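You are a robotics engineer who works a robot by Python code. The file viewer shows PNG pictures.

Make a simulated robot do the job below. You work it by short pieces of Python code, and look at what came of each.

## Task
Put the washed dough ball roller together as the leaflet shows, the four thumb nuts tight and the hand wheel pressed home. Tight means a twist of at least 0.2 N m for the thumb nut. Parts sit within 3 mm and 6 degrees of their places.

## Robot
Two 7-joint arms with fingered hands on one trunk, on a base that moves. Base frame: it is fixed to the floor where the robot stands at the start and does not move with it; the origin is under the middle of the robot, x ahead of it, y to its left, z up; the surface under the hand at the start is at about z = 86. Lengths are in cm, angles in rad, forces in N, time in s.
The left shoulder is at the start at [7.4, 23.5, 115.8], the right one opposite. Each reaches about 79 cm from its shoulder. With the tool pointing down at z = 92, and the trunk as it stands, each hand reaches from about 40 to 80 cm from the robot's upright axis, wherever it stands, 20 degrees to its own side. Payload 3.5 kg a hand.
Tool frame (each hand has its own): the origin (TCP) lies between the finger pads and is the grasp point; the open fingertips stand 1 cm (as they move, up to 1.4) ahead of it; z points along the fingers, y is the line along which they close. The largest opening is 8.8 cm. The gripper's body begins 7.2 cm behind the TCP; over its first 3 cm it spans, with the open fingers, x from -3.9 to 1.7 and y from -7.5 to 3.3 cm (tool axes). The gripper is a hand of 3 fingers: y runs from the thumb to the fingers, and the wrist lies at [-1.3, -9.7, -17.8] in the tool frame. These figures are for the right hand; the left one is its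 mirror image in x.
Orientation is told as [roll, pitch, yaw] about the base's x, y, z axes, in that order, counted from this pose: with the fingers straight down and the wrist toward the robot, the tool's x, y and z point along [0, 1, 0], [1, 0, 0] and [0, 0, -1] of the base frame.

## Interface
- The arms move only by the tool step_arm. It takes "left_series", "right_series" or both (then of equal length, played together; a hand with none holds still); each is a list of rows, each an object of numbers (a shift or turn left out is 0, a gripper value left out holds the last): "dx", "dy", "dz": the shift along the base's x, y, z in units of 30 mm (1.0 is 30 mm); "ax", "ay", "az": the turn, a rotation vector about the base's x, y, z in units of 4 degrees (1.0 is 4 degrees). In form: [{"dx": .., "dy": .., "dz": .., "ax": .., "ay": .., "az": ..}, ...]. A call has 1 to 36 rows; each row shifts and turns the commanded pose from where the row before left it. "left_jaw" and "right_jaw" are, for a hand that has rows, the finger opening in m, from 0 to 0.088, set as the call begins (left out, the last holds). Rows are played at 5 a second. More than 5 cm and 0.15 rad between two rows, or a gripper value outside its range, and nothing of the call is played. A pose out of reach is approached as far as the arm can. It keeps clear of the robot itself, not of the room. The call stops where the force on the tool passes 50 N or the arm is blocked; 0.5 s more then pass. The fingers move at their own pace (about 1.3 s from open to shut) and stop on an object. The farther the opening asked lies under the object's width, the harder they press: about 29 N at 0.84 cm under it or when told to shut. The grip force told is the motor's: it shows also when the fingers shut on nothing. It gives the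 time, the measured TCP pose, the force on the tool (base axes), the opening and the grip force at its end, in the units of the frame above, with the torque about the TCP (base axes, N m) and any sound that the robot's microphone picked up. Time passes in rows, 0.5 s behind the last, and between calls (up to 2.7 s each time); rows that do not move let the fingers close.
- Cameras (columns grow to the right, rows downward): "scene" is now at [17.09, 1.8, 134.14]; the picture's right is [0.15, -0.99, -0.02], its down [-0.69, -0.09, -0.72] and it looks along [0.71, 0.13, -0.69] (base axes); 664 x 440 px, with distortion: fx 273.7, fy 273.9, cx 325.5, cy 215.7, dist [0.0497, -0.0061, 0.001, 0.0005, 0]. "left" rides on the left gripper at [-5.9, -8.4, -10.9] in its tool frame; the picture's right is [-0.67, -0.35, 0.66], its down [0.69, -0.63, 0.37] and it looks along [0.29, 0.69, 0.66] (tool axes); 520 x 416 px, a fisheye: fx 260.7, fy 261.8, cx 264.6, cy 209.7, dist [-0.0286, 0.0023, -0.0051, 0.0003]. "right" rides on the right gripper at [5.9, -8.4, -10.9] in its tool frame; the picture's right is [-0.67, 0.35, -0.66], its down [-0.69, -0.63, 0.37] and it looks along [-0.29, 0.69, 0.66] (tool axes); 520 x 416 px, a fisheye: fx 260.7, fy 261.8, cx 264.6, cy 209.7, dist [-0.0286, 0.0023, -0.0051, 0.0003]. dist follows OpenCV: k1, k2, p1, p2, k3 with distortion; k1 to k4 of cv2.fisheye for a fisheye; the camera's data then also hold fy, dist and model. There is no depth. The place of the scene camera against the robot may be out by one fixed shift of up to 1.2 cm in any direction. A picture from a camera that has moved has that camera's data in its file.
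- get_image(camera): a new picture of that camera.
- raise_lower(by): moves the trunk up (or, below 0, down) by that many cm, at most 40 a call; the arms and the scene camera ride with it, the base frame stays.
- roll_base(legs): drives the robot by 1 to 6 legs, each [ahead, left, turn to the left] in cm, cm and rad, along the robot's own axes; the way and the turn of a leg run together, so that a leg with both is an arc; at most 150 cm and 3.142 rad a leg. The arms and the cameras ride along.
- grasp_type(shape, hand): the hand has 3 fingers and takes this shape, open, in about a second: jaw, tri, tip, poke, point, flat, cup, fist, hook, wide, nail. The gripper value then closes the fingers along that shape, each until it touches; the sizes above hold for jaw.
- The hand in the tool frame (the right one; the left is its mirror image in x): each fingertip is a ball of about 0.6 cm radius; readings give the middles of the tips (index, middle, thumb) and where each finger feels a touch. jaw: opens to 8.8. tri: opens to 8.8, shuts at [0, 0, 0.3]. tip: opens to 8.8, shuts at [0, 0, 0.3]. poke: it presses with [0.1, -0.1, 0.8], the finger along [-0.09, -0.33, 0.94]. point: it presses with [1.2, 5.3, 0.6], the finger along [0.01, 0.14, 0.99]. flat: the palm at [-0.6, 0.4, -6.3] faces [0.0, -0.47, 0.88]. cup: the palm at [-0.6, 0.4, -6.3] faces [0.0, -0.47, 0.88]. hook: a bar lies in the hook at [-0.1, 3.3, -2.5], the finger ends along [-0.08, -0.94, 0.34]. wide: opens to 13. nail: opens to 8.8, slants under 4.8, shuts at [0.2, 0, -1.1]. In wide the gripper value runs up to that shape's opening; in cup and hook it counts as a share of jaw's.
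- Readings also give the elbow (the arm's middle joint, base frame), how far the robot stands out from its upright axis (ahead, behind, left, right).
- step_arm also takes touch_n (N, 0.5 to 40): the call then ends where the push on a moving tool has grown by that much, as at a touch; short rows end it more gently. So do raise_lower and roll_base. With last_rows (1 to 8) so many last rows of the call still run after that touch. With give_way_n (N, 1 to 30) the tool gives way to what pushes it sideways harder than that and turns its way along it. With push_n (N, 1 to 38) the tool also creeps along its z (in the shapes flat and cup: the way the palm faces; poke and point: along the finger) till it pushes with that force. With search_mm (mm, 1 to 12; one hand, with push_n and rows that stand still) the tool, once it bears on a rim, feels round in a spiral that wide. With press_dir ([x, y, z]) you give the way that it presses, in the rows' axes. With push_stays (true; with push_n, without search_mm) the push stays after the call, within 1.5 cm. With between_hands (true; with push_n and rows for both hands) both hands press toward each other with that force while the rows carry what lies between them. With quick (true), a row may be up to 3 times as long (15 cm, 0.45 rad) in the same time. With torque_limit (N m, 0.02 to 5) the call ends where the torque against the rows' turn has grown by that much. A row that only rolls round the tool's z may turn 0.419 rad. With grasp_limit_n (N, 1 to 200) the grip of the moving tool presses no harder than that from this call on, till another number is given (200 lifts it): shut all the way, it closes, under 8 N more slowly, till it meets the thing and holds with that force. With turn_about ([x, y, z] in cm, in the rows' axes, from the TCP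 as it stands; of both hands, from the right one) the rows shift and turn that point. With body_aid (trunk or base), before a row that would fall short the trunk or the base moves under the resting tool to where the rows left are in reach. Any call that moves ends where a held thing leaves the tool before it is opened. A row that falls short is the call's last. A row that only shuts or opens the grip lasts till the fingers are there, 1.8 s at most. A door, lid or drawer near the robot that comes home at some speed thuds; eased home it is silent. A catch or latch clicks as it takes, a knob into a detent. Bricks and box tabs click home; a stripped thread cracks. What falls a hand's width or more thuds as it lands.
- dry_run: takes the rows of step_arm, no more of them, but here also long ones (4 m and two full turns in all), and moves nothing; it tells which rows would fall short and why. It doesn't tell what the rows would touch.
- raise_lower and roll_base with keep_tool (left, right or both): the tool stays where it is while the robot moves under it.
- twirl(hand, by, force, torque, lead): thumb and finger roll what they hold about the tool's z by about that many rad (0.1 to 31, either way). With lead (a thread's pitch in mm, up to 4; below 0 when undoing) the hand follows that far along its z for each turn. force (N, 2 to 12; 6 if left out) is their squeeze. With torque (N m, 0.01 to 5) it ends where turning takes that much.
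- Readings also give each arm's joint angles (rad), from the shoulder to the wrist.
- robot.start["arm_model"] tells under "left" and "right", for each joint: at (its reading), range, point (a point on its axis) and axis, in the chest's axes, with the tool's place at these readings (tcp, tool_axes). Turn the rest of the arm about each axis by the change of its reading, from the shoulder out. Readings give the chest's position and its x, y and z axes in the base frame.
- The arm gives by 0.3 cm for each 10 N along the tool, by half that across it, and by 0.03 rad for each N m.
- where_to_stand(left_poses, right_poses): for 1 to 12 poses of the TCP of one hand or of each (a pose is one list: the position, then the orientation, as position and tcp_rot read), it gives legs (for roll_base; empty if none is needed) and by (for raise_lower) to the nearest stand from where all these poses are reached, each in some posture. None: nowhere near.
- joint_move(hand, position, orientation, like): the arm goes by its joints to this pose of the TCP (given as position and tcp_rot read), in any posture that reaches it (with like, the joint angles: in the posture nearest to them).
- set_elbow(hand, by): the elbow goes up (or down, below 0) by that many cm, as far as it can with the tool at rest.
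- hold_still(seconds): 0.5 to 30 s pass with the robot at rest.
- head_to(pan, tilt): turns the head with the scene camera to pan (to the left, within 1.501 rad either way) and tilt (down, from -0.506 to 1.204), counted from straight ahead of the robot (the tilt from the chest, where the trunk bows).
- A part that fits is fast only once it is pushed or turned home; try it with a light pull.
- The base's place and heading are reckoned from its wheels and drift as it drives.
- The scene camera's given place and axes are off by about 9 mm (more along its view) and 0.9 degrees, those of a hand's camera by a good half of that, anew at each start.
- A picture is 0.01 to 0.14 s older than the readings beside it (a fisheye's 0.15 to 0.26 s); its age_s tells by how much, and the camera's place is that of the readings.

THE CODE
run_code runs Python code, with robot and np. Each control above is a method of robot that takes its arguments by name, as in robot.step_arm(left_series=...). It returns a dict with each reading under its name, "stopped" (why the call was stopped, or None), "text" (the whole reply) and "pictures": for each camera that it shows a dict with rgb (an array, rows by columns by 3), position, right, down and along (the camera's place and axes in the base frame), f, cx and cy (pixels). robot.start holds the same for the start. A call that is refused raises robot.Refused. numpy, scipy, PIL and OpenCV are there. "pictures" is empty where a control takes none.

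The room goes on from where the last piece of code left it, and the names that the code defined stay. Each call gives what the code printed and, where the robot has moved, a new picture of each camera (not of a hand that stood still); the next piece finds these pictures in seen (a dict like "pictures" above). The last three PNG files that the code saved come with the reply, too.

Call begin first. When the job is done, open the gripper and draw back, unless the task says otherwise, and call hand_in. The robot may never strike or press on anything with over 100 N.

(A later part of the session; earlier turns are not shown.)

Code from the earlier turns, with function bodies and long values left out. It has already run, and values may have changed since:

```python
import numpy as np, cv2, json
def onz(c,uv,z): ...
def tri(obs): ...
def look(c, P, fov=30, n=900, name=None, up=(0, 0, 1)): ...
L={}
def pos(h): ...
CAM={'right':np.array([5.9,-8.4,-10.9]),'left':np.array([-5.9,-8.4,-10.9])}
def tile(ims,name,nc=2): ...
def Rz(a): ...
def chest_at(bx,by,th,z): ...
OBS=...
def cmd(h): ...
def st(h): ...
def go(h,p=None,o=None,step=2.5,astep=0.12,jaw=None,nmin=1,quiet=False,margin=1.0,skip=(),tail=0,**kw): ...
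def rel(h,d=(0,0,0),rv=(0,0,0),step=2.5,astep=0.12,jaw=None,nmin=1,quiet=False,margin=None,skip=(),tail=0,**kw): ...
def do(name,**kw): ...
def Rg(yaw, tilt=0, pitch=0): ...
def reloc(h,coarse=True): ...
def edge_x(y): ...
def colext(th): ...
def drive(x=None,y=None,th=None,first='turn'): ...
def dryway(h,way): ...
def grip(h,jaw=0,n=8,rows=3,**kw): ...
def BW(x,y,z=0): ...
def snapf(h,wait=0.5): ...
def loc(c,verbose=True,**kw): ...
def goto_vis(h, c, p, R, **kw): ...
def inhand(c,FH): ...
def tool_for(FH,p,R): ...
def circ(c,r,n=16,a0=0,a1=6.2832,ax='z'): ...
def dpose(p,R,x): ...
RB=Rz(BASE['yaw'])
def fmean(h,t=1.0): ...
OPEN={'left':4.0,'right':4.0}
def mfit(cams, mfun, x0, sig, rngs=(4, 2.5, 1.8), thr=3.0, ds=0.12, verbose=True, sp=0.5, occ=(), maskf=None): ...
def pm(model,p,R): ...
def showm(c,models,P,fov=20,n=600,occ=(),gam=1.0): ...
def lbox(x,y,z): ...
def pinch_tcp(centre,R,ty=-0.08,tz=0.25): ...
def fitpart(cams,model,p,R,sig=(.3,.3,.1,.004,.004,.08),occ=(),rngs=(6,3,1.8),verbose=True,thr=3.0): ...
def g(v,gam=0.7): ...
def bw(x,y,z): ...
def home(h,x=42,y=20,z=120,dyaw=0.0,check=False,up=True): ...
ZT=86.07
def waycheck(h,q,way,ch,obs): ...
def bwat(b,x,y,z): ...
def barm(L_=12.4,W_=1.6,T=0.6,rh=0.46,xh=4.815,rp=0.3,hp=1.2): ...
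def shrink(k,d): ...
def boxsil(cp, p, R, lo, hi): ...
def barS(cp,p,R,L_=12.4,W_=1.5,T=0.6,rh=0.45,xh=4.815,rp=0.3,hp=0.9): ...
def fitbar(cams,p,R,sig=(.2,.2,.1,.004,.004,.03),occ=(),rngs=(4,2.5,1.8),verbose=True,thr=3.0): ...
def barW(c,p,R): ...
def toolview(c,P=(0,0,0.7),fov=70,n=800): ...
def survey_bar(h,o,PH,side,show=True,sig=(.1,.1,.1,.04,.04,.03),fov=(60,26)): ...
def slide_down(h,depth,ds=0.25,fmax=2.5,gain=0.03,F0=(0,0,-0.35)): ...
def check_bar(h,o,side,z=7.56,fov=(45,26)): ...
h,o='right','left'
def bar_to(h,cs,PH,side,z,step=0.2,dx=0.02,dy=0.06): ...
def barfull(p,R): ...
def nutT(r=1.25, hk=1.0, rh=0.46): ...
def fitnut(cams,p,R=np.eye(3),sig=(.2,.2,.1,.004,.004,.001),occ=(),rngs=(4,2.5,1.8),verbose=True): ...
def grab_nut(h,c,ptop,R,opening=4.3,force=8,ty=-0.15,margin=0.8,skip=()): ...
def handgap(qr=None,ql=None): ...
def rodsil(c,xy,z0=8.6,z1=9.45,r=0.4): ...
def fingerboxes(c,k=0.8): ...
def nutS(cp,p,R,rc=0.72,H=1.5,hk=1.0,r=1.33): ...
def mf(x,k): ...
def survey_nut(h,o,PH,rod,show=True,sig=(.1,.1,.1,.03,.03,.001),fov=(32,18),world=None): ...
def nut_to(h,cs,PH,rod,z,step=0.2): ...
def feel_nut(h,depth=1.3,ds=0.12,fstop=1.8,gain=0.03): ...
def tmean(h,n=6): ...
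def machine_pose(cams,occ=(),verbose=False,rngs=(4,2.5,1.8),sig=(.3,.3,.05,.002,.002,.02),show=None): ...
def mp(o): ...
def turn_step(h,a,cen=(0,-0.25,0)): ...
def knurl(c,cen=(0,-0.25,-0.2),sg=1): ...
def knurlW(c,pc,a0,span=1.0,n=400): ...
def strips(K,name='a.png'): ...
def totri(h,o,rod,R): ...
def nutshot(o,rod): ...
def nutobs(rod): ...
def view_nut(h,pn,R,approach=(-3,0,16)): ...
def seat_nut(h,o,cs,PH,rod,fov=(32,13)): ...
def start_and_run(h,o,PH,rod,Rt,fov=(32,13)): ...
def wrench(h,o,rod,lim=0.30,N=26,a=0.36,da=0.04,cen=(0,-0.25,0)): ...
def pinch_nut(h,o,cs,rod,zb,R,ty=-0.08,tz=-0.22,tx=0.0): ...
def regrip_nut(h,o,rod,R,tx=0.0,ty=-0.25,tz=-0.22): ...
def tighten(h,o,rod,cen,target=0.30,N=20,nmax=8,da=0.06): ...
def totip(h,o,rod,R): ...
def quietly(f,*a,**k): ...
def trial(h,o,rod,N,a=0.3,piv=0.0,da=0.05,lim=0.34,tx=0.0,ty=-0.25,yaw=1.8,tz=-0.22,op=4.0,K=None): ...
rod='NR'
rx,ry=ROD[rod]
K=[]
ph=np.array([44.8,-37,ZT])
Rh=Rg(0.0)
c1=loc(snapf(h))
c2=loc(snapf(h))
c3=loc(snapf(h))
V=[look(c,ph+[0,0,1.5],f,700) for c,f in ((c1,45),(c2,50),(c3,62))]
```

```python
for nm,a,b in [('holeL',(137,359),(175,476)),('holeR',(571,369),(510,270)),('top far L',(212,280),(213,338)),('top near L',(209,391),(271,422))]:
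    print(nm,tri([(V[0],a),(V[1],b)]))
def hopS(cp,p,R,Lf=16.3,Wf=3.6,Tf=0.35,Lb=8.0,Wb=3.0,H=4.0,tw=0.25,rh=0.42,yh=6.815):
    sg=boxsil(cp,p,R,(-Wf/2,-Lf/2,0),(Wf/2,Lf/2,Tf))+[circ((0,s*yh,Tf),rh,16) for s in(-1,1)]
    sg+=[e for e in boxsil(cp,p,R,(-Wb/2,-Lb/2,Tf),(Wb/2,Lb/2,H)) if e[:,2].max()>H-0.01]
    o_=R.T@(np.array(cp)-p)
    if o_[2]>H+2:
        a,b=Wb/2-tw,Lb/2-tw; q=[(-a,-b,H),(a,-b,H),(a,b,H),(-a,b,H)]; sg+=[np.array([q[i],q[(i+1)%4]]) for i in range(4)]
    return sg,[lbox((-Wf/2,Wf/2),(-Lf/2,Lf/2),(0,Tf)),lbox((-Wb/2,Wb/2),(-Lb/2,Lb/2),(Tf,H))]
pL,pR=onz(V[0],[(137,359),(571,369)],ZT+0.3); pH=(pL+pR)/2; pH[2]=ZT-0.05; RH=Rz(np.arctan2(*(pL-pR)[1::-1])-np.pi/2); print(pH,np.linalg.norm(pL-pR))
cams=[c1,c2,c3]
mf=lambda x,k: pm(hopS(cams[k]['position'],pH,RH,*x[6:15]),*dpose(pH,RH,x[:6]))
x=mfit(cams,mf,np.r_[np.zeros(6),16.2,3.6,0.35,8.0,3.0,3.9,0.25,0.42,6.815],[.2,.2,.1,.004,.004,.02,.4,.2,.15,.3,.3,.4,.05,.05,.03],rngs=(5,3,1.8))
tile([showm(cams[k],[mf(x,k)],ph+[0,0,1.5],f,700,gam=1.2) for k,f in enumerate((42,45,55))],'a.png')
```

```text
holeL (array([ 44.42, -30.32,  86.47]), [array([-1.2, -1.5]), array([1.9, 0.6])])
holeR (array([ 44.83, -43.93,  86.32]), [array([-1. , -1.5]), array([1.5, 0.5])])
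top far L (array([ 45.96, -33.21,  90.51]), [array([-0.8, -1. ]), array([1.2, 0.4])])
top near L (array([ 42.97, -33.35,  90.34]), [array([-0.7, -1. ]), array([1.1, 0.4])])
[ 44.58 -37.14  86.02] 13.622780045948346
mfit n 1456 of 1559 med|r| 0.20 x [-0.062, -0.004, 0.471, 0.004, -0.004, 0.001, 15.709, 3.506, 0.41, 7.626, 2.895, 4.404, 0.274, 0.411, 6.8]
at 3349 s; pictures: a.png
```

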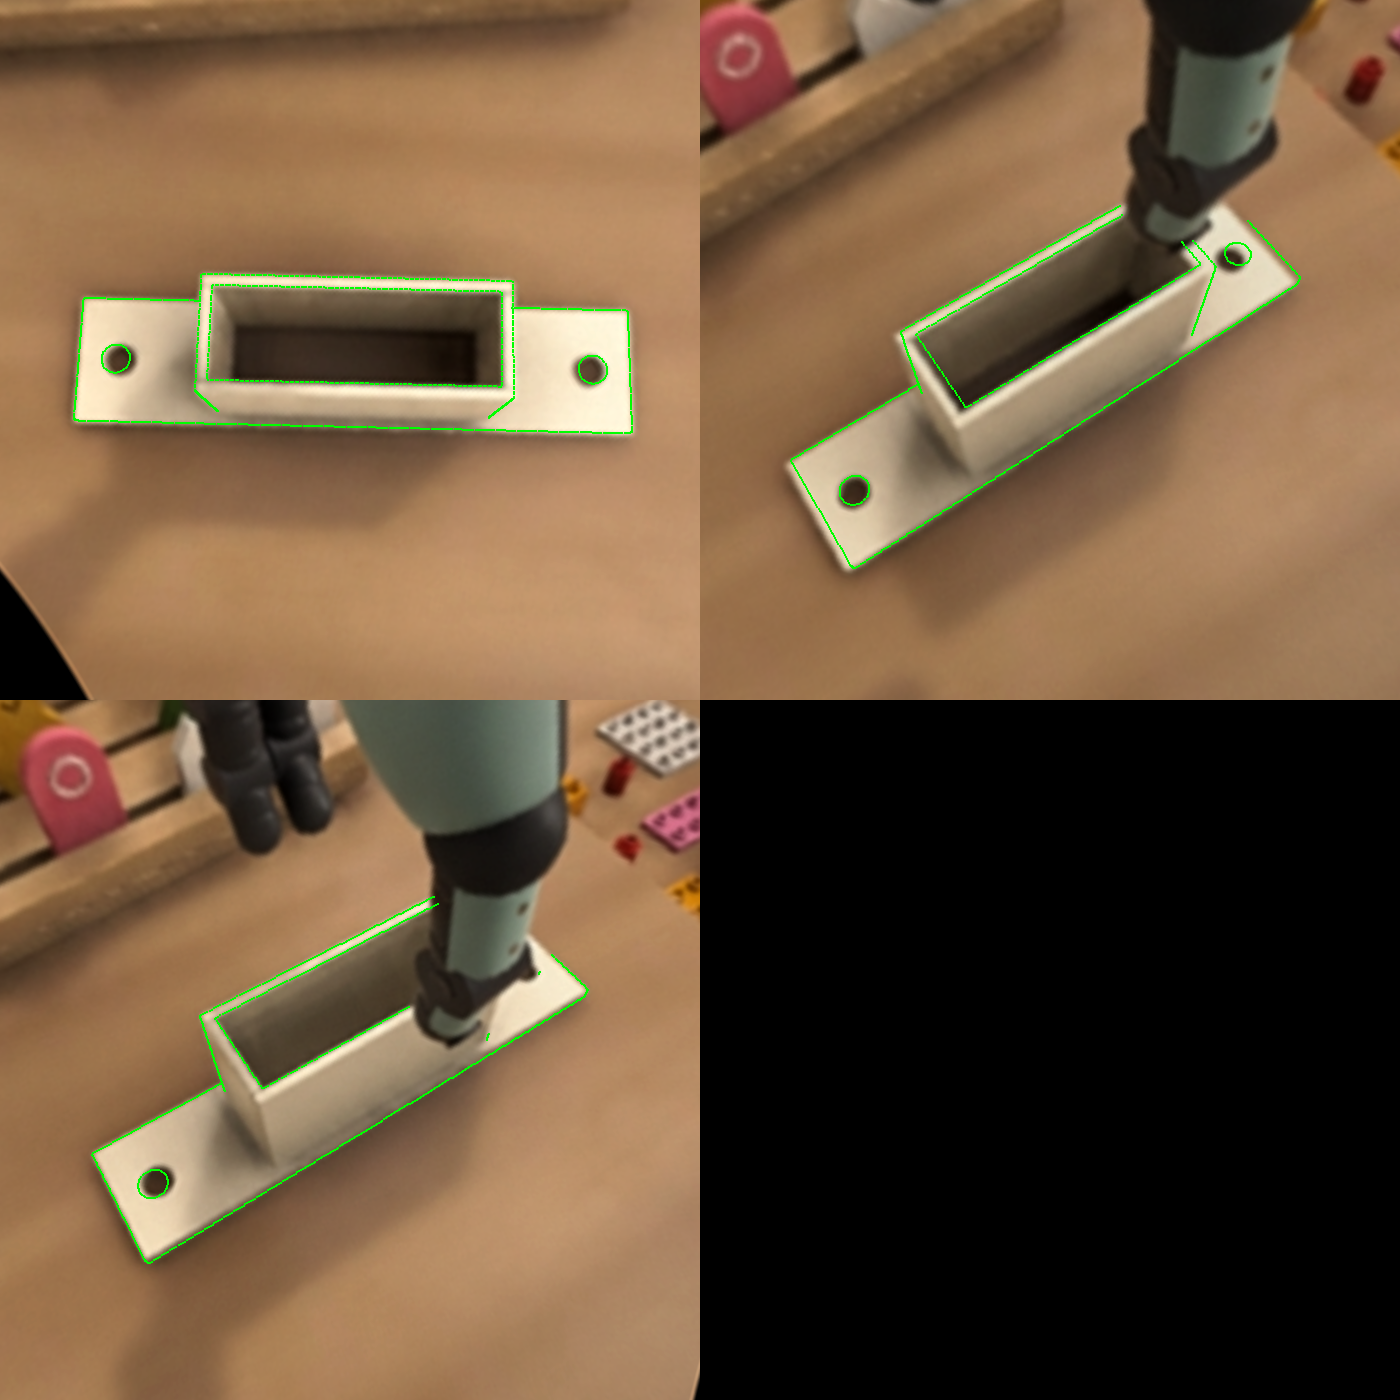

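```python
import inspect
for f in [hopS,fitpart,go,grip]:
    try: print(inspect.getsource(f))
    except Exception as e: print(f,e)
print(pH,RH)
```

```text
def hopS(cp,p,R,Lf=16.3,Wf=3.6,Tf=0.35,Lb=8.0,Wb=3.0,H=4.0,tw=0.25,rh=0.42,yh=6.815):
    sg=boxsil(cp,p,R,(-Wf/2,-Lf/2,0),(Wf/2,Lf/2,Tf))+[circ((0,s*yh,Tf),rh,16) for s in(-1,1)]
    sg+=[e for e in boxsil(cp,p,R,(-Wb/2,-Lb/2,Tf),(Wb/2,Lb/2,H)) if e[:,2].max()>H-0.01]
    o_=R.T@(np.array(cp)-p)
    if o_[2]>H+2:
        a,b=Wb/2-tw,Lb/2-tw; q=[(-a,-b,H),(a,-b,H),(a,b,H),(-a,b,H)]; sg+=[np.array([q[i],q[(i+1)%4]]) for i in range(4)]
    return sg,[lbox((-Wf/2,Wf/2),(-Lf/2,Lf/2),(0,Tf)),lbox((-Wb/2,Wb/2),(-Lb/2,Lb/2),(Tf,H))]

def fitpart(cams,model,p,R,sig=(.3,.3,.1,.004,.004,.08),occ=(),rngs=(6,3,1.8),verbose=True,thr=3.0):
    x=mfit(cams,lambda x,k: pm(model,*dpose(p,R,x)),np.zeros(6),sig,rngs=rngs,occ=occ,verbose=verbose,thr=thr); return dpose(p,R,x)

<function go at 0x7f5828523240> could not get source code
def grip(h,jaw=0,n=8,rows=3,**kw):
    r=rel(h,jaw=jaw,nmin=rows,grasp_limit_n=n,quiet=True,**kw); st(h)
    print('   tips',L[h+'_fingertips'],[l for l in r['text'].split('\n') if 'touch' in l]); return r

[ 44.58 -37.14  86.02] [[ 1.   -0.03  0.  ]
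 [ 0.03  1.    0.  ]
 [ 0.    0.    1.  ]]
at 3349 s; pictures: none, as the robot has not moved
```

```python
d0=np.array([16.1,3.6,0.37,7.8,3.0,4.45,0.27,0.42,6.815])
p00=np.array([44.6,-37.13,ZT-0.03]); 
def mH(x,k):
    p,R=dpose(p00,RH,x[:6]); d=d0+x[6:]
    return pm(lambda cp,p,R:hopS(cp,p,R,*d),p,R) if False else pm((lambda cp,p,R:hopS(cp,p,R,*d)),p,R)
try:
    x=mfit([c1,c2,c3],mH,np.zeros(15),[.3,.3,.02,.003,.003,.05,.3,.2,.1,.3,.2,.3,.05,.05,.02],rngs=(5,3,1.8),occ=[],verbose=True)
    dH=d0+x[6:]; pH,RH=dpose(p00,RH,x[:6]); print(dH,pH,RH)
    hopM=lambda cp,p,R:hopS(cp,p,R,*dH)
    tile([showm(c,[pm(hopM,pH,RH)],pH+[0,0,2],60,700,gam=.7) for c in (c1,c2,c3)],'a.png')
except Exception as e:
    import traceback; traceback.print_exc()
```

```text
Traceback (most recent call last):
  File "code351", line 7, in <module>
    x=mfit([c1,c2,c3],mH,np.zeros(15),[.3,.3,.02,.003,.003,.05,.3,.2,.1,.3,.2,.3,.05,.05,.02],rngs=(5,3,1.8),occ=[],verbose=True)
  File "<string>", line 36, in mfit
  File "code351", line 5, in mH
    return pm(lambda cp,p,R:hopS(cp,p,R,*d),p,R) if False else pm((lambda cp,p,R:hopS(cp,p,R,*d)),p,R)
                                                               ~~^^^^^^^^^^^^^^^^^^^^^^^^^^^^^^^^^^^^^
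  File "<string>", line 49, in pm
TypeError: cannot unpack non-iterable function object
at 3349 s; pictures: none, as the robot has not moved
```

```python
def hopW(c,p,R,d=None): return pm(hopS(c['position'],p,R,*(dH if d is None else d)),p,R)
cs=[c1,c2,c3]
def mH(x,k):
    p,R=dpose(p00,RH,x[:6]); return hopW(cs[k],p,R,d0+x[6:])
x=mfit(cs,mH,np.zeros(15),[.3,.3,.02,.003,.003,.05,.3,.2,.1,.3,.2,.3,.05,.05,.02],rngs=(5,3,1.8),occ=[],verbose=True)
dH=d0+x[6:]; pH,RH=dpose(p00,RH,x[:6]); print(dH,pH,RH)
tile([showm(c,[hopW(c,pH,RH)],pH+[0,0,2],70,700,gam=.7) for c in cs],'a.png')
```

```text
mfit n 1412 of 1583 med|r| 0.25 x [-0.052, -0.023, 0.025, 0.002, -0.005, -0.001, -0.271, -0.063, 0.282, -0.169, -0.1, 0.339, 0.005, -0.003, -0.006]
[15.83  3.54  0.65  7.63  2.9   4.79  0.28  0.42  6.81] [ 44.55 -37.15  86.06] [[ 1.   -0.03 -0.01]
 [ 0.03  1.   -0.  ]
 [ 0.01  0.    1.  ]]
at 3349 s; pictures: a.png
```

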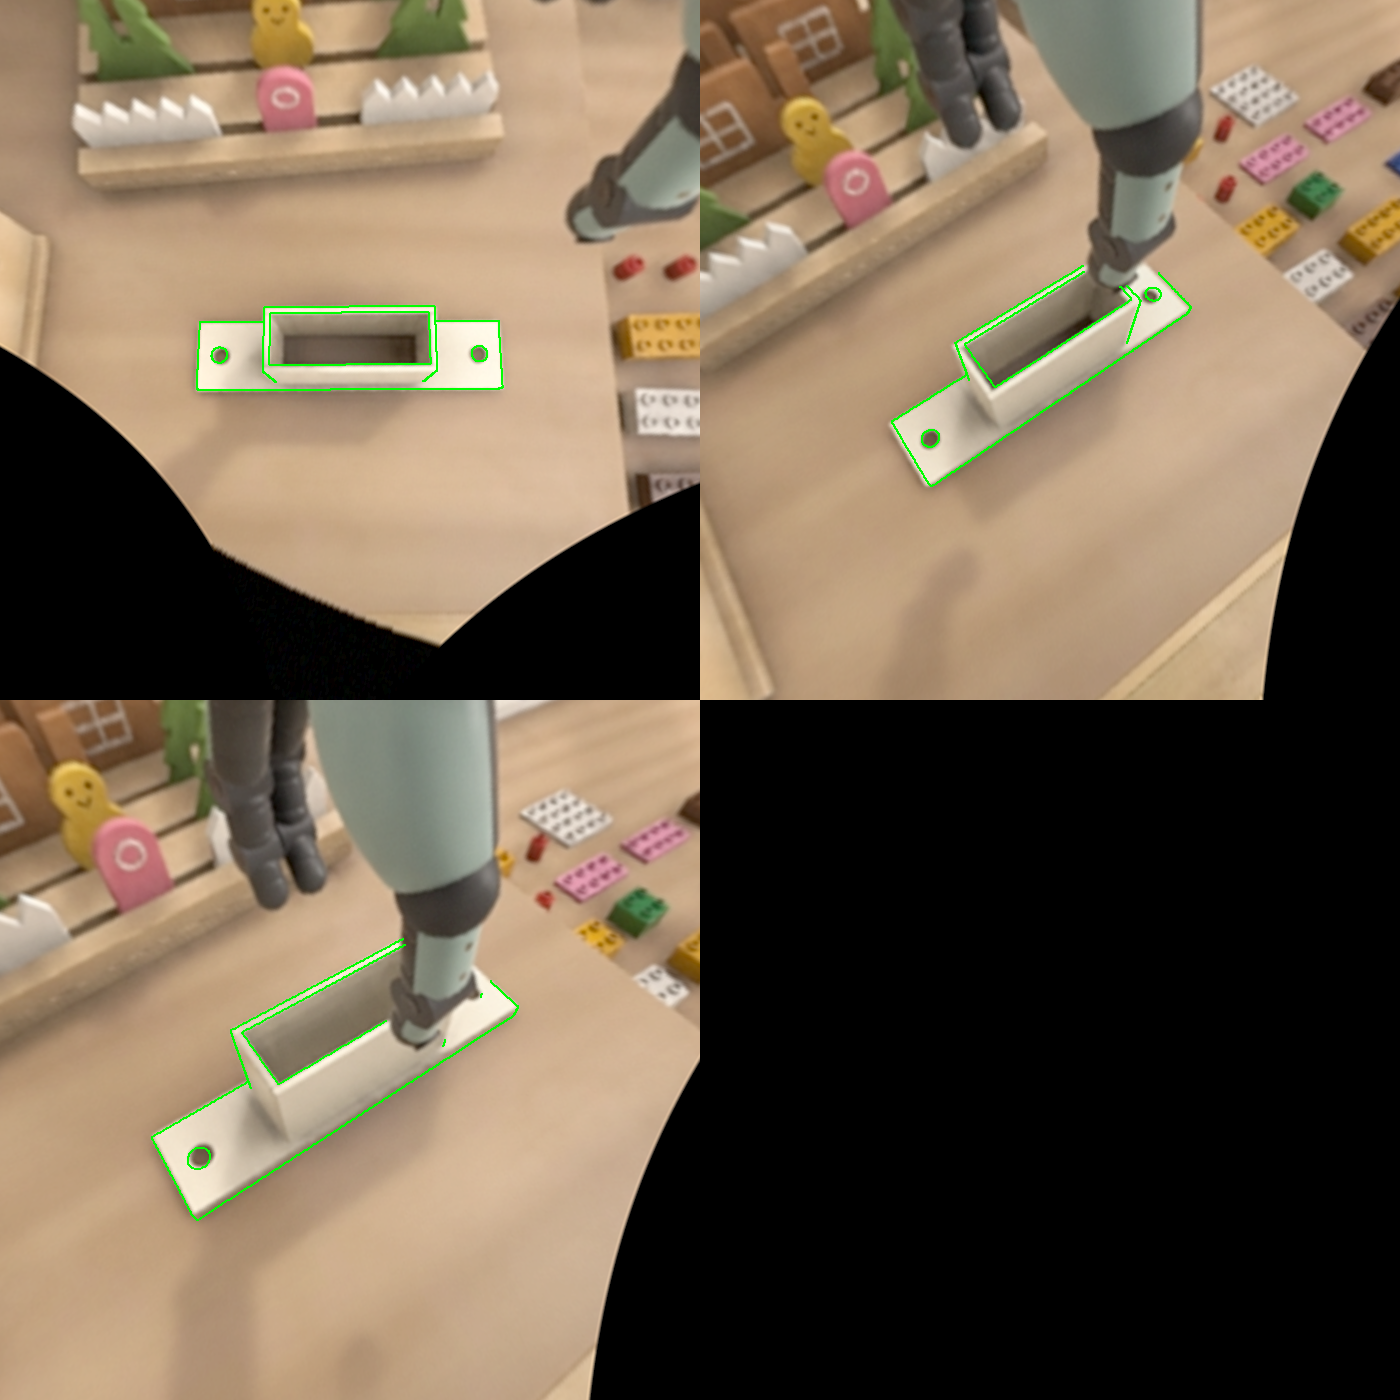

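```python
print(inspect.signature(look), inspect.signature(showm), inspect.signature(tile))
tile([g(look(c3,pH+[0,4,1],35,800),1.0),g(look(c2,pH+[0,0,1],45,800),1.0),g(look(c1,pH+[0,0,1],40,800),1.0),g(look(c3,pH+[0,-3,1],35,800),1.0)],'a.png')
import os; print(sorted(os.listdir('.'))[:200])
```

```text
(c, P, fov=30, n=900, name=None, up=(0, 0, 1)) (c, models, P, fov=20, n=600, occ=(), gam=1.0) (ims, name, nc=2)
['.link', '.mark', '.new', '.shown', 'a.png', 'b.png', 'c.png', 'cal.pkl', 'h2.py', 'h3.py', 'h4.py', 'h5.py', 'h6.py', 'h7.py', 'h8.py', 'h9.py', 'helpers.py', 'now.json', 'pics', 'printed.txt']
at 3349 s; pictures: a.png
```

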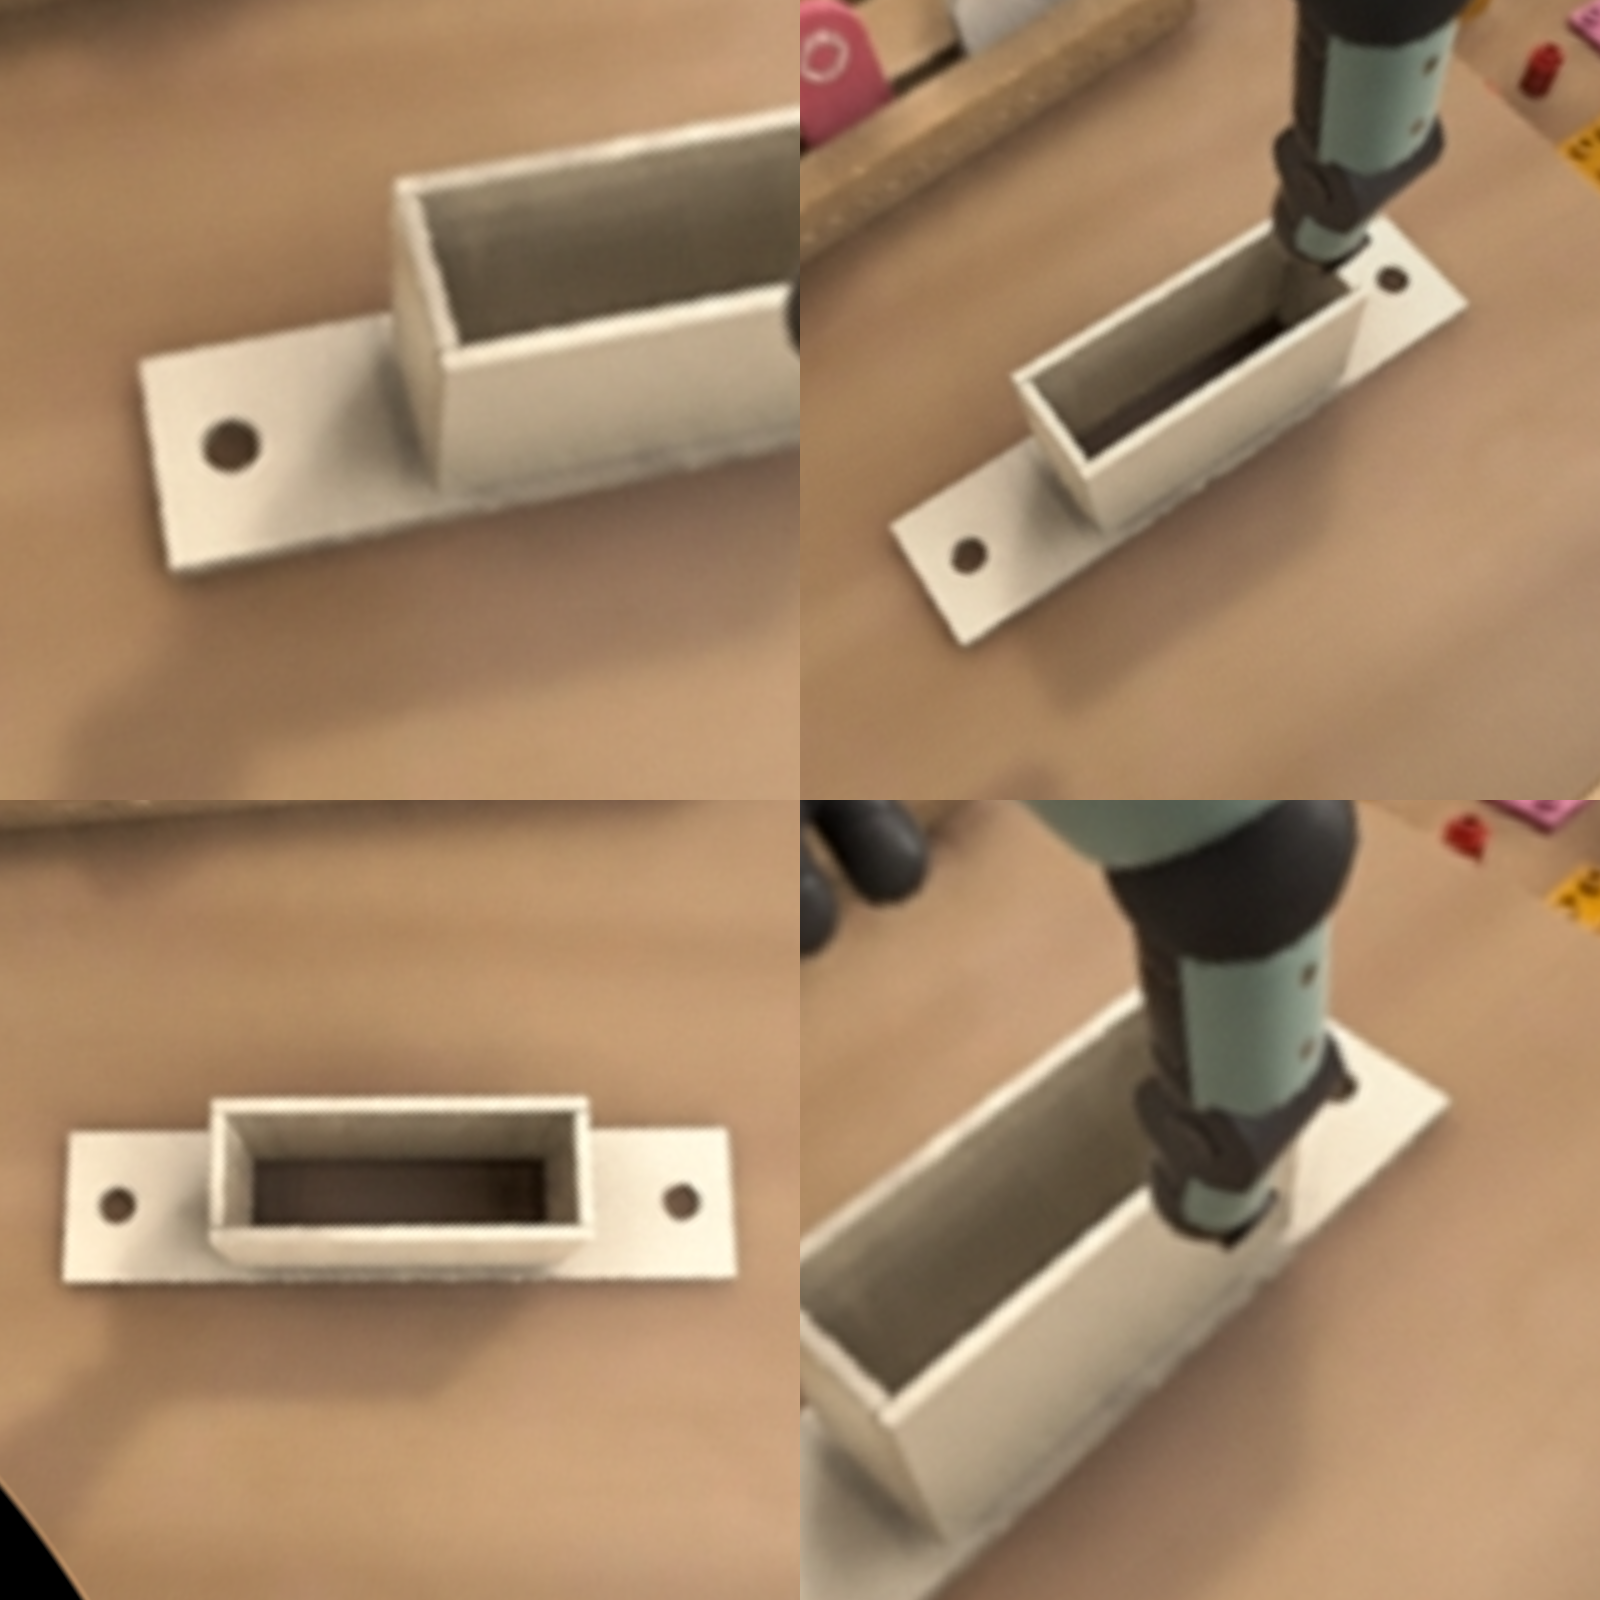

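```python
print([k for k in OBS] if isinstance(OBS,dict) else [b[0] if isinstance(b[0],str) else '?' for b in OBS])
dH=np.array([15.95,3.56,0.45,7.7,2.95,4.6,0.28,0.42,6.81])
def fithop(cams,p,R,sig=(.2,.2,.1,.004,.004,.03),occ=(),rngs=(5,3,1.8),verbose=True):
    x=mfit(cams,lambda x,k: hopW(cams[k],*dpose(p,R,x)),np.zeros(6),sig,rngs=rngs,occ=list(occ),verbose=verbose); return dpose(p,R,x)
c=snapf(h); p1,R1=fithop([c],np.r_[pH[:2],ZT+0.15],Rz(0.03),sig=(.2,.2,.1,.003,.003,.03)); print(p1,R1[1,0])
Rt=Rg(np.arctan2(R1[1,0],R1[0,0])); pt=pinch_tcp(np.r_[p1[:2],89.3],Rt); print(pt,c['tcp'])
goto_vis(h,c,pt+[0,0,2.5],Rt,jaw=5.2,step=0.6,nmin=3,quiet=True)
r=rel(h,(0,0,-2.5),step=0.3,touch_n=3)
pre=snapf(h); p2,R2=fithop([pre],p1,R1,sig=(.2,.2,.05,.003,.003,.03)); print(pre['R'].T@(p2-pre['tcp']),pre['R'].T@R2)
tile([showm(pre,[hopW(pre,p2,R2)],p2+[0,0,2],75,900,gam=.8)],'a.png',1)
```

```text
['leaf', 'leaf2', 'wall', 'leaf3', 'NR', 'FR', 'FL', 'NL', 'rack0', 'rack1', 'rack2', 'rack3', 'strip', 'fR', 'fL', 'frack', 'gusR', 'gusL', 'sill', 'board', 'star', 'mrollers', 'gears', 'shaft', 'wheel', 'post1', 'post2', 'rfloor', 'barR', 'pinR', 'stars', 'disc', 'barL', 'pinL', 'nutNR', 'nutFL', 'nutFR', 'nutNL']
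mfit n 436 of 440 med|r| 0.29 x [0.179, -0.086, -0.208, -0.0, -0.005, -0.007]
[ 44.73 -37.24  86.01] 0.02323341803817977
[ 44.81 -37.23  89.55] [ 44.75 -37.06  94.07]
right p [ 44.74 -37.15  89.46] rpy [0.001, 0.002, 0.025] F [-0.8, 0.2, 0.2] T [-0.02, -0.02, 0.05] w 5.31 gf 0.1 cl (6.7, 'rack1', 27)
mfit n 334 of 355 med|r| 0.22 x [-0.007, 0.065, -0.033, 0.001, -0.003, -0.002]
[-0.03 -0.04  3.56] [[-0.    1.    0.  ]
 [ 1.    0.   -0.01]
 [-0.01  0.   -1.  ]]
at 3353 s; pictures: scene, right, a.png
```

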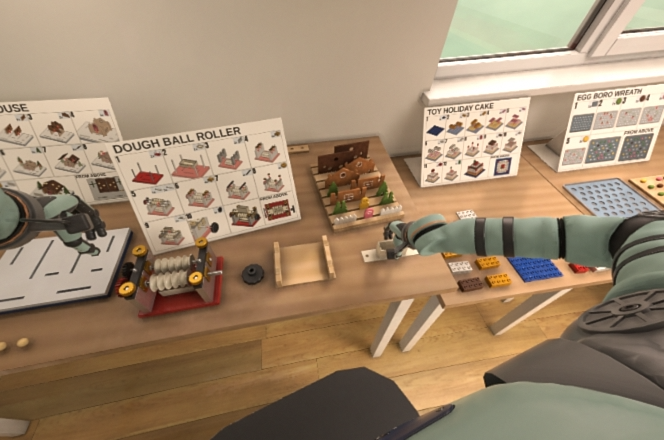

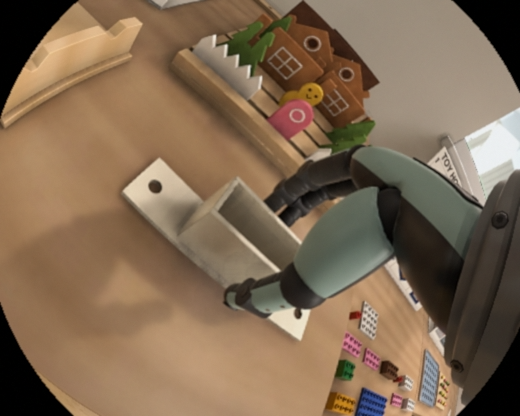

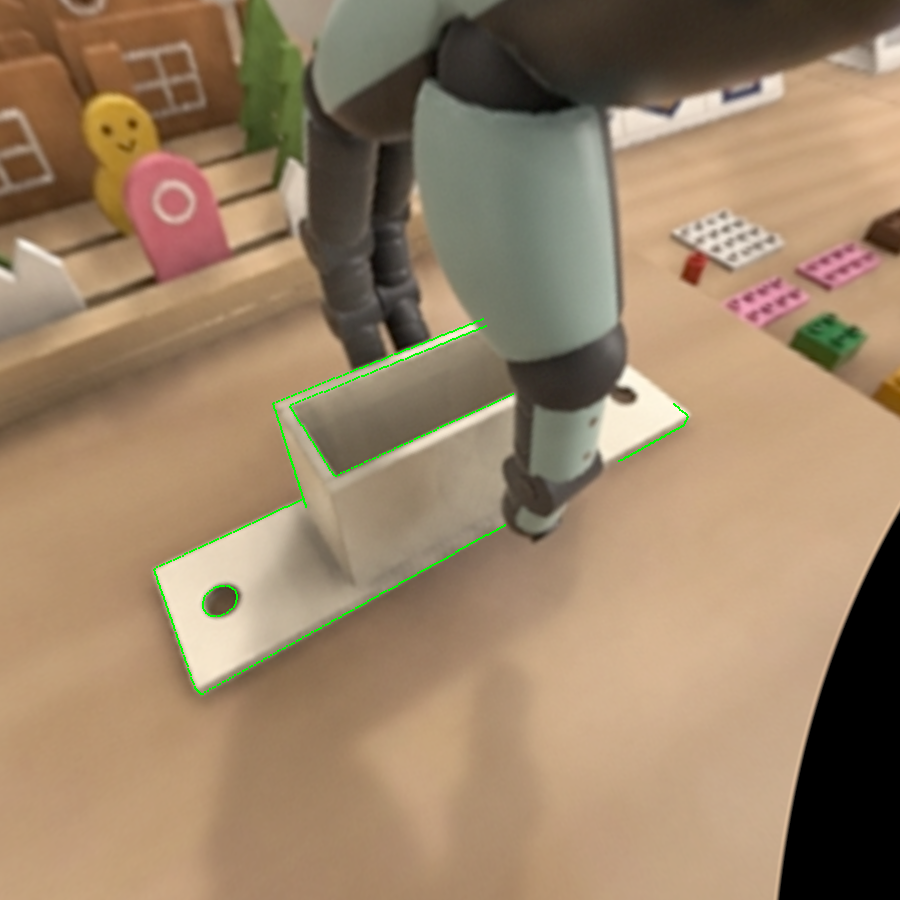

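```python
grip(h,0,9,6)
post=snapf(h); p3,R3=fithop([post],p2,R2,sig=(.2,.2,.05,.01,.01,.04)); PH=(post['R'].T@(p3-post['tcp']),post['R'].T@R3); print(PH)
r=rel(h,(0,0,2.5),step=0.4)
print(fmean(h,2))
c=snapf(h); p4,R4=fithop([c],*inhand(c,PH),sig=(.1,.1,.1,.03,.03,.03)); PH=(c['R'].T@(p4-c['tcp']),c['R'].T@R4); print(PH)
tile([showm(c,[hopW(c,p4,R4)],p4+[0,0,2],75,900,gam=.8)],'a.png',1)
```

```text
right p [ 44.75 -37.15  89.46] rpy [0.001, 0.002, 0.025] F [0.14, 0.18, -0.02] T [0.01, -0.01, -0.02] w 2.3 gf 9.5 cl (6.6, 'rack1', 27)
   tips [[0.74, 1.61, 0.32], [-0.72, 1.69, 0.31], [-0.04, -2.23, 0.3]] ['right_touch: [[0.73, 1.12, 0.28], [-0.7, 1.2, 0.24], [0.0, -1.85, 0.28]]']
mfit n 372 of 413 med|r| 0.13 x [-0.258, 0.033, 0.027, 0.001, -0.006, -0.015]
(array([ 0.01, -0.29,  3.51]), array([[-0.02,  1.  ,  0.  ],
       [ 1.  ,  0.02, -0.02],
       [-0.02,  0.  , -1.  ]]))
right p [ 44.92 -37.07  92.  ] rpy [0.001, 0.002, 0.024] F [0.0, 0.3, -0.6] T [0.0, 0.04, 0.05] w 2.3 gf 9.7 cl (6.7, 'rack1', 27)
[ 0.05 -0.11 -0.26]
mfit n 391 of 415 med|r| 0.15 x [-0.036, 0.001, 0.035, -0.001, 0.004, -0.003]
(array([ 0.01, -0.33,  3.48]), array([[-0.02,  1.  ,  0.  ],
       [ 1.  ,  0.02, -0.01],
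       [-0.01,  0.  , -1.  ]]))
at 3360 s; pictures: scene, right, a.png
```

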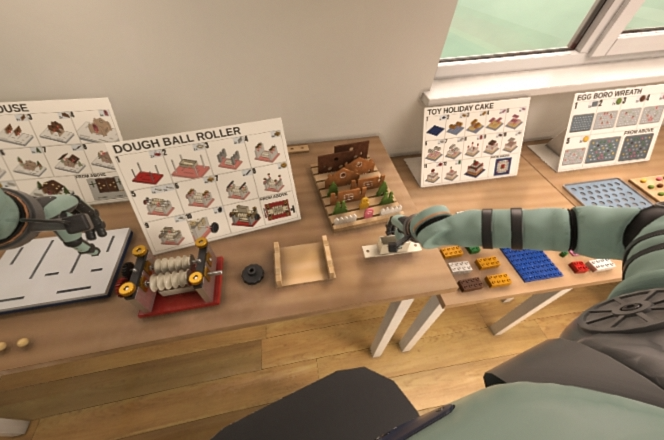

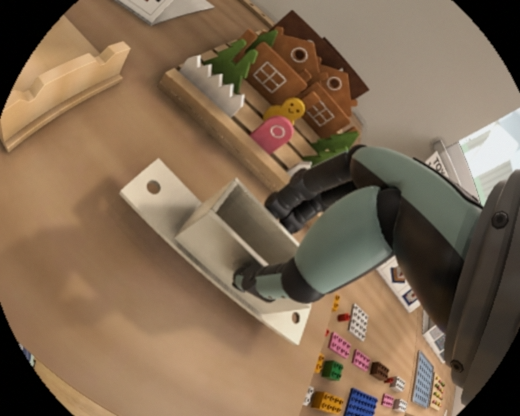

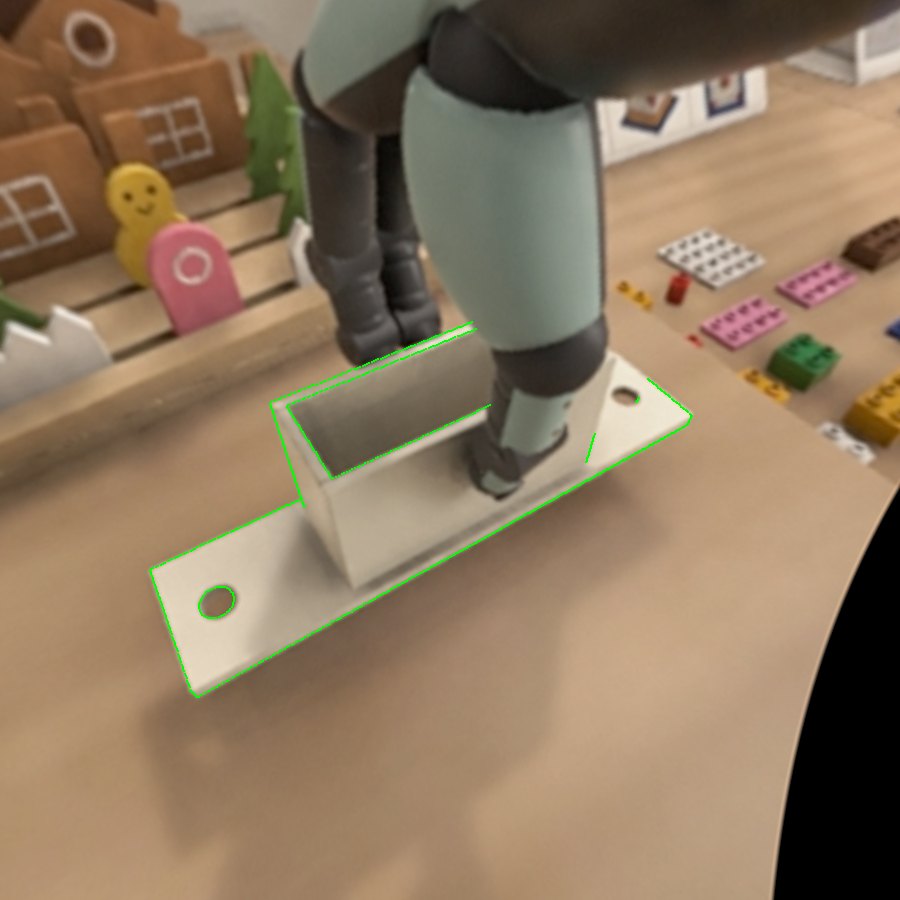

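```python
r=rel(h,(0,0,17),step=1.2)
```

```text
right p [ 44.82 -37.11 108.96] rpy [0.001, 0.002, 0.024] F [0.1, -0.1, -0.8] T [-0.01, -0.02, -0.01] w 2.24 gf 9.1 cl (16.7, 'rack1', 29)
at 3364 s; pictures: scene, right
```

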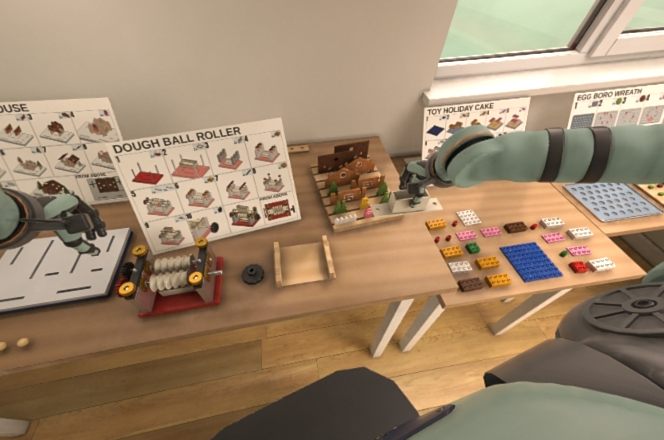

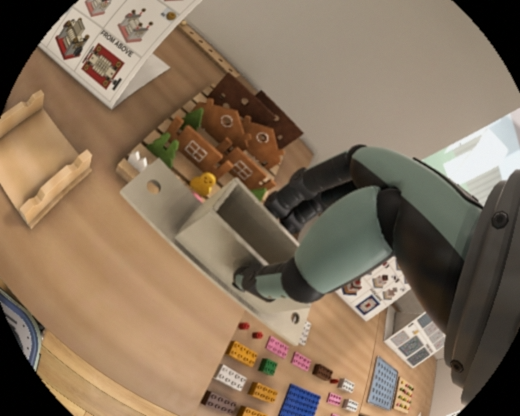

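```python
import re,glob
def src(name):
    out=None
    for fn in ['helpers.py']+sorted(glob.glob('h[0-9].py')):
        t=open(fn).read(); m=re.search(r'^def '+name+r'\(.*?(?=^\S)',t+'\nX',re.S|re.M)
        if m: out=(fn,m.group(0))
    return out
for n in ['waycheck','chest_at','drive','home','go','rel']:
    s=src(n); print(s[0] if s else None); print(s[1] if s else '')
```

```text
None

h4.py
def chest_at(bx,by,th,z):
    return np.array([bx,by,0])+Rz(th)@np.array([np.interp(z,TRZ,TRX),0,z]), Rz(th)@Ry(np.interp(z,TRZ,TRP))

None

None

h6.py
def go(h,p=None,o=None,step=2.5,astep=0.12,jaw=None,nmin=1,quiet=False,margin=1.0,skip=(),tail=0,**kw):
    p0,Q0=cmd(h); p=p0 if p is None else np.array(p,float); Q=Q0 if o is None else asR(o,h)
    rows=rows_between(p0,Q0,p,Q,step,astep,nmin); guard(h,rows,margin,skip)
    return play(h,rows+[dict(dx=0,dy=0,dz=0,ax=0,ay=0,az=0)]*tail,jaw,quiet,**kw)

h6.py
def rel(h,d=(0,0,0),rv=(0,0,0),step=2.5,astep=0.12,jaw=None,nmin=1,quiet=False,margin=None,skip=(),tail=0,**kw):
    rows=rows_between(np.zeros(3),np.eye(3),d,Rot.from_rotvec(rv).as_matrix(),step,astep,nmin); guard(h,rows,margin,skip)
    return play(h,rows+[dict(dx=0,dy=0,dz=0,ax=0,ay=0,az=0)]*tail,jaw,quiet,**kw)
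at 3364 s; pictures: none, as the robot has not moved
```

```python
print(L['base'],L['chest'] if 'chest' in L else [k for k in L]); print(L['right_joint angles'],L['left_joint angles'],cmd('left')[0])
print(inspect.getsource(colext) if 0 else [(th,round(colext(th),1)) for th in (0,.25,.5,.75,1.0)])
b0=L['base']; pr=Rz(b0[2]).T@(cmd(h)[0]-np.r_[b0[:2],0]); print('right base-rel',pr)
Ro=Rg(0,0,0.3)
for b in [(3,25,0.0),(3,20,0.25),(0,12,0.25),(0,5,0.5),(0,12,0.5),(-3,18,0.0),(-2,-3,0.75)]:
    ch=chest_at(*b,132.7); print(b,'gap %.1f'%(edge_x(b[1])-b[0]-colext(b[2])))
    wr=[(bwat(b,pr[0],pr[1],109),Rg(b[2]-0.225)),(BW(0,0,21.6),Rg(0.0245)),(BW(0,0,12),Rg(0.0245))]
    a=waycheck('right',L['right_joint angles'],wr,ch,{k:v for k,v in OBS.items()}); print('  R',a[:4],a[4][-1])
    cp=BW(-24,9,15); po=cp-Ro@CAM['left']
    wl=[(bwat(b,45,20,117),Rg(b[2])),(po+[-5,3,10],Ro),(po,Ro)]
    a2=waycheck('left',L['left_joint angles'],wl,ch,OBS); print('  L',a2[:4],a2[4][-1],po)
```

```text
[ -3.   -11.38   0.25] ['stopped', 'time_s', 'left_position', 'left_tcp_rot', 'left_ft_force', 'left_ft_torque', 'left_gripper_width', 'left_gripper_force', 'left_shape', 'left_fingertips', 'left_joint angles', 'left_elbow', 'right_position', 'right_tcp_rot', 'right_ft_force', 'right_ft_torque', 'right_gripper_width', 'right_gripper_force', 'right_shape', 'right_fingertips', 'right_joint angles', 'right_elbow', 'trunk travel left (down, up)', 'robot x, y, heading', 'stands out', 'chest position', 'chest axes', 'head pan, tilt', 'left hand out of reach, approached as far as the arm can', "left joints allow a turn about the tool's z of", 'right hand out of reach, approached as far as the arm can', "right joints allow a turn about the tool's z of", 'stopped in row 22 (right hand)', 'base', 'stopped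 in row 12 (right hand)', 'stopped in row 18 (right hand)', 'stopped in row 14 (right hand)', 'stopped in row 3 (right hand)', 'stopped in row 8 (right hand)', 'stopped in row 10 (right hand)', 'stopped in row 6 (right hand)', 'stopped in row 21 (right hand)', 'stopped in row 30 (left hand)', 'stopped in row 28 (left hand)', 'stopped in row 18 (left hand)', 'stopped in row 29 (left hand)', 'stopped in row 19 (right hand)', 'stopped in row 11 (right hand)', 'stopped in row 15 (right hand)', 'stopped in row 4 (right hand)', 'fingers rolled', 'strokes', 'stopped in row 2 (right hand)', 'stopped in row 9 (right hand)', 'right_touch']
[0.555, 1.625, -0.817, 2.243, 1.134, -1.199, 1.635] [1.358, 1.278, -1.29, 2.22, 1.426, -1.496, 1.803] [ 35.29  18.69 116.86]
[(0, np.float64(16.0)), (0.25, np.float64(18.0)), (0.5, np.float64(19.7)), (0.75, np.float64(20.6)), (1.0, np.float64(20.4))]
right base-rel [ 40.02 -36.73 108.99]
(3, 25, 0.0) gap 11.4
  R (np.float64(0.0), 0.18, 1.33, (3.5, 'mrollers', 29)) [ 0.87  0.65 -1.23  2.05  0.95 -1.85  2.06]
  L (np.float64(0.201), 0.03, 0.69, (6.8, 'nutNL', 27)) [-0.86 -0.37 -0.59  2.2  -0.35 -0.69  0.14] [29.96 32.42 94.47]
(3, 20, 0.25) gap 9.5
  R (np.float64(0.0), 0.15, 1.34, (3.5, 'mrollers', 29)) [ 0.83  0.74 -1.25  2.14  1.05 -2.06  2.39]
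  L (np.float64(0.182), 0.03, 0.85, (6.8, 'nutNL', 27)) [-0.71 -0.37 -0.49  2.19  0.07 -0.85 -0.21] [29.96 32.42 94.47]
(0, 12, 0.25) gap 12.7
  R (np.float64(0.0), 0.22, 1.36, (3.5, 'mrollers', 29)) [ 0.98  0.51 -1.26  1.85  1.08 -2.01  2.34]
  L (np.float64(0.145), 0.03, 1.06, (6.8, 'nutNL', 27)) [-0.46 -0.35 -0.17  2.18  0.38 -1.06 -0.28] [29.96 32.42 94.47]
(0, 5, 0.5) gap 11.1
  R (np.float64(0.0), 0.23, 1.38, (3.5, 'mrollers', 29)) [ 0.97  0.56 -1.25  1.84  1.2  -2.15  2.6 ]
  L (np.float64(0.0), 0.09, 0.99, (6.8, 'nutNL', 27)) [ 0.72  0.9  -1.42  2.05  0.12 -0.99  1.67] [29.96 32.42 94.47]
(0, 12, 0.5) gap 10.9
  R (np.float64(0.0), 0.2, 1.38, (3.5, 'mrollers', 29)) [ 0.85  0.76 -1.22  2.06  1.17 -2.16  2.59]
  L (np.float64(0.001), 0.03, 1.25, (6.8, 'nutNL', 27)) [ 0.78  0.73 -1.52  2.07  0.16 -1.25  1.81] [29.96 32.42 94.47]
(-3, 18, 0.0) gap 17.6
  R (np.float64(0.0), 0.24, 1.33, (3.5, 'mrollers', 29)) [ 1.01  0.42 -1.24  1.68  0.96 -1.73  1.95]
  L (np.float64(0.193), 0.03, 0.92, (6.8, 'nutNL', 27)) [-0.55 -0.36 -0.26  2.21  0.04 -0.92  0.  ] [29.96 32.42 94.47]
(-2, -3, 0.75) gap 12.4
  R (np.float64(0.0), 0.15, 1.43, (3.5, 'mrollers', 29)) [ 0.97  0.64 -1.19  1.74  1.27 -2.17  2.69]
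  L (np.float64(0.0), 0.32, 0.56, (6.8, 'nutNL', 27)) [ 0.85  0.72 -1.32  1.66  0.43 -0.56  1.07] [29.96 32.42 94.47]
at 3364 s; pictures: none, as the robot has not moved
```

```python
b=(0,3,0.55)
go(h,bw(41,-22,111),Rg(L['base'][2]-0.25),step=2.5)
drive(*b,first='move')
do('head_to',pan=-0.1,tilt=0.85)
reloc('scene'); reloc('right'); reloc('left'); st('right'); st('left'); print(L['base'])
```

```text
right p [ 42.1  -22.68 111.  ] rpy [-0.002, -0.004, -0.003] F [-0.4, 0.1, -0.2] T [0.01, 0.03, 0.0] w 2.24 gf 8.6 cl (19.0, 'rack1', 29)
base [0.15 3.   0.54] gap 10.8 None
reloc scene n 164 rms 0.10 [0.14 0.12 0.06] [-0.12 -0.02  0.08]
W [-0.2488, 0.7424, -0.04] base [0.3  3.11 0.54]
reloc right n 126 rms 0.11 [-0.2  -0.08 -0.05] [0.04 0.   0.1 ]
W [-0.4362, 0.5989, -0.0381] base [0.1  2.97 0.55]
reloc left n 57 rms 0.12 [0.02 0.08 0.07] [ 0.01 -0.09  0.08]
W [-0.3718, 0.6505, -0.0367] base [0.17 3.02 0.55]
right p [ 46.46   5.8  110.92] rpy [-0.002, -0.001, 0.296] F [0.15, 0.08, -0.35] T [0.0, -0.01, 0.01] w 2.24 gf 9.2 cl (13.7, 'nutFR', 29)
left p [ 27.77  43.37 116.75] rpy [0.003, -0.001, 0.545] F [0.21, -0.03, -0.21] T [0.03, 0.02, 0.0] w 1.93 gf 0.1 cl (27.0, 'nutNL', 29)
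[0.17 3.02 0.55]
at 3371 s; pictures: scene, right, left
```

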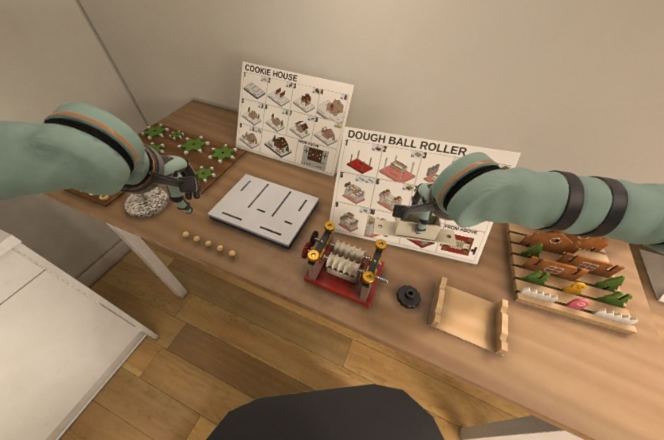

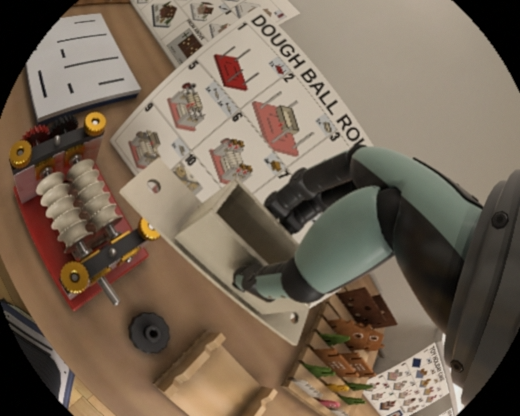

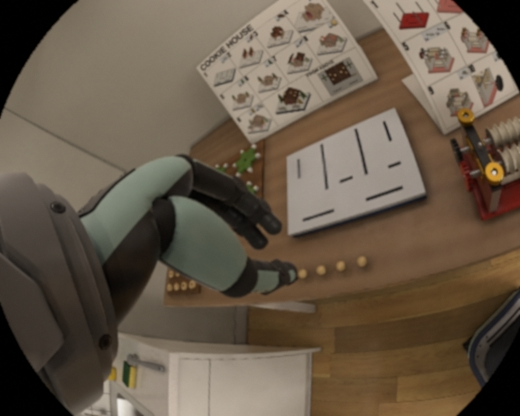

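```python
Ro=Rg(0,0,0.3); cp=BW(-24,9,15); po=cp-Ro@CAM['left']
pt,Rt=tool_for(PH,BW(0,0.05,12.5),RB); print(pt)
a=dryway(h,[(pt+[0,0,7],Rt),(pt,Rt),(pt-[0,0,4],Rt)]); print(a)
a2=dryway(o,[(po+[-5,3,10],Ro),(po,Ro)]); print(a2)
```

```text
[ 43.3   18.16 103.37]
6 ['every row is in reach']
   [ 43.3   18.16 110.37] (12.6, 'nutFR', 29) err 0.0 q [ 1.21  0.67 -1.2   1.97  1.64 -2.35  2.78]
   [ 43.3   18.16 103.37] (7.4, 'nutFL', 29) err 0.0 q [ 1.06  0.61 -1.23  1.89  1.36 -2.22  2.67]
   [43.3  18.16 99.37] (3.4, 'mrollers', 29) err 0.0 q [ 0.99  0.58 -1.27  1.82  1.22 -2.11  2.6 ]
[array([ 0.9 ,  1.15, -0.96,  2.32,  1.35, -1.95,  2.17]), array([ 1.21,  0.67, -1.2 ,  1.97,  1.64, -2.35,  2.78]), array([ 1.06,  0.61, -1.23,  1.89,  1.36, -2.22,  2.67]), array([ 0.99,  0.58, -1.27,  1.82,  1.22, -2.11,  2.6 ])]
6 ['every row is in reach']
   [ 24.96  35.42 104.47] (14.9, 'nutNL', 29) err 0.0 q [ 0.83  1.24 -1.35  2.37  0.34 -0.94  1.58]
   [29.96 32.42 94.47] (6.8, 'nutNL', 27) err 0.0 q [ 0.72  0.9  -1.4   2.01  0.13 -0.9   1.59]
[array([ 1.36,  1.28, -1.29,  2.22,  1.43, -1.5 ,  1.8 ]), array([ 0.83,  1.24, -1.35,  2.37,  0.34, -0.94,  1.58]), array([ 0.72,  0.9 , -1.4 ,  2.01,  0.13, -0.9 ,  1.59])]
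at 3371 s; pictures: scene
```

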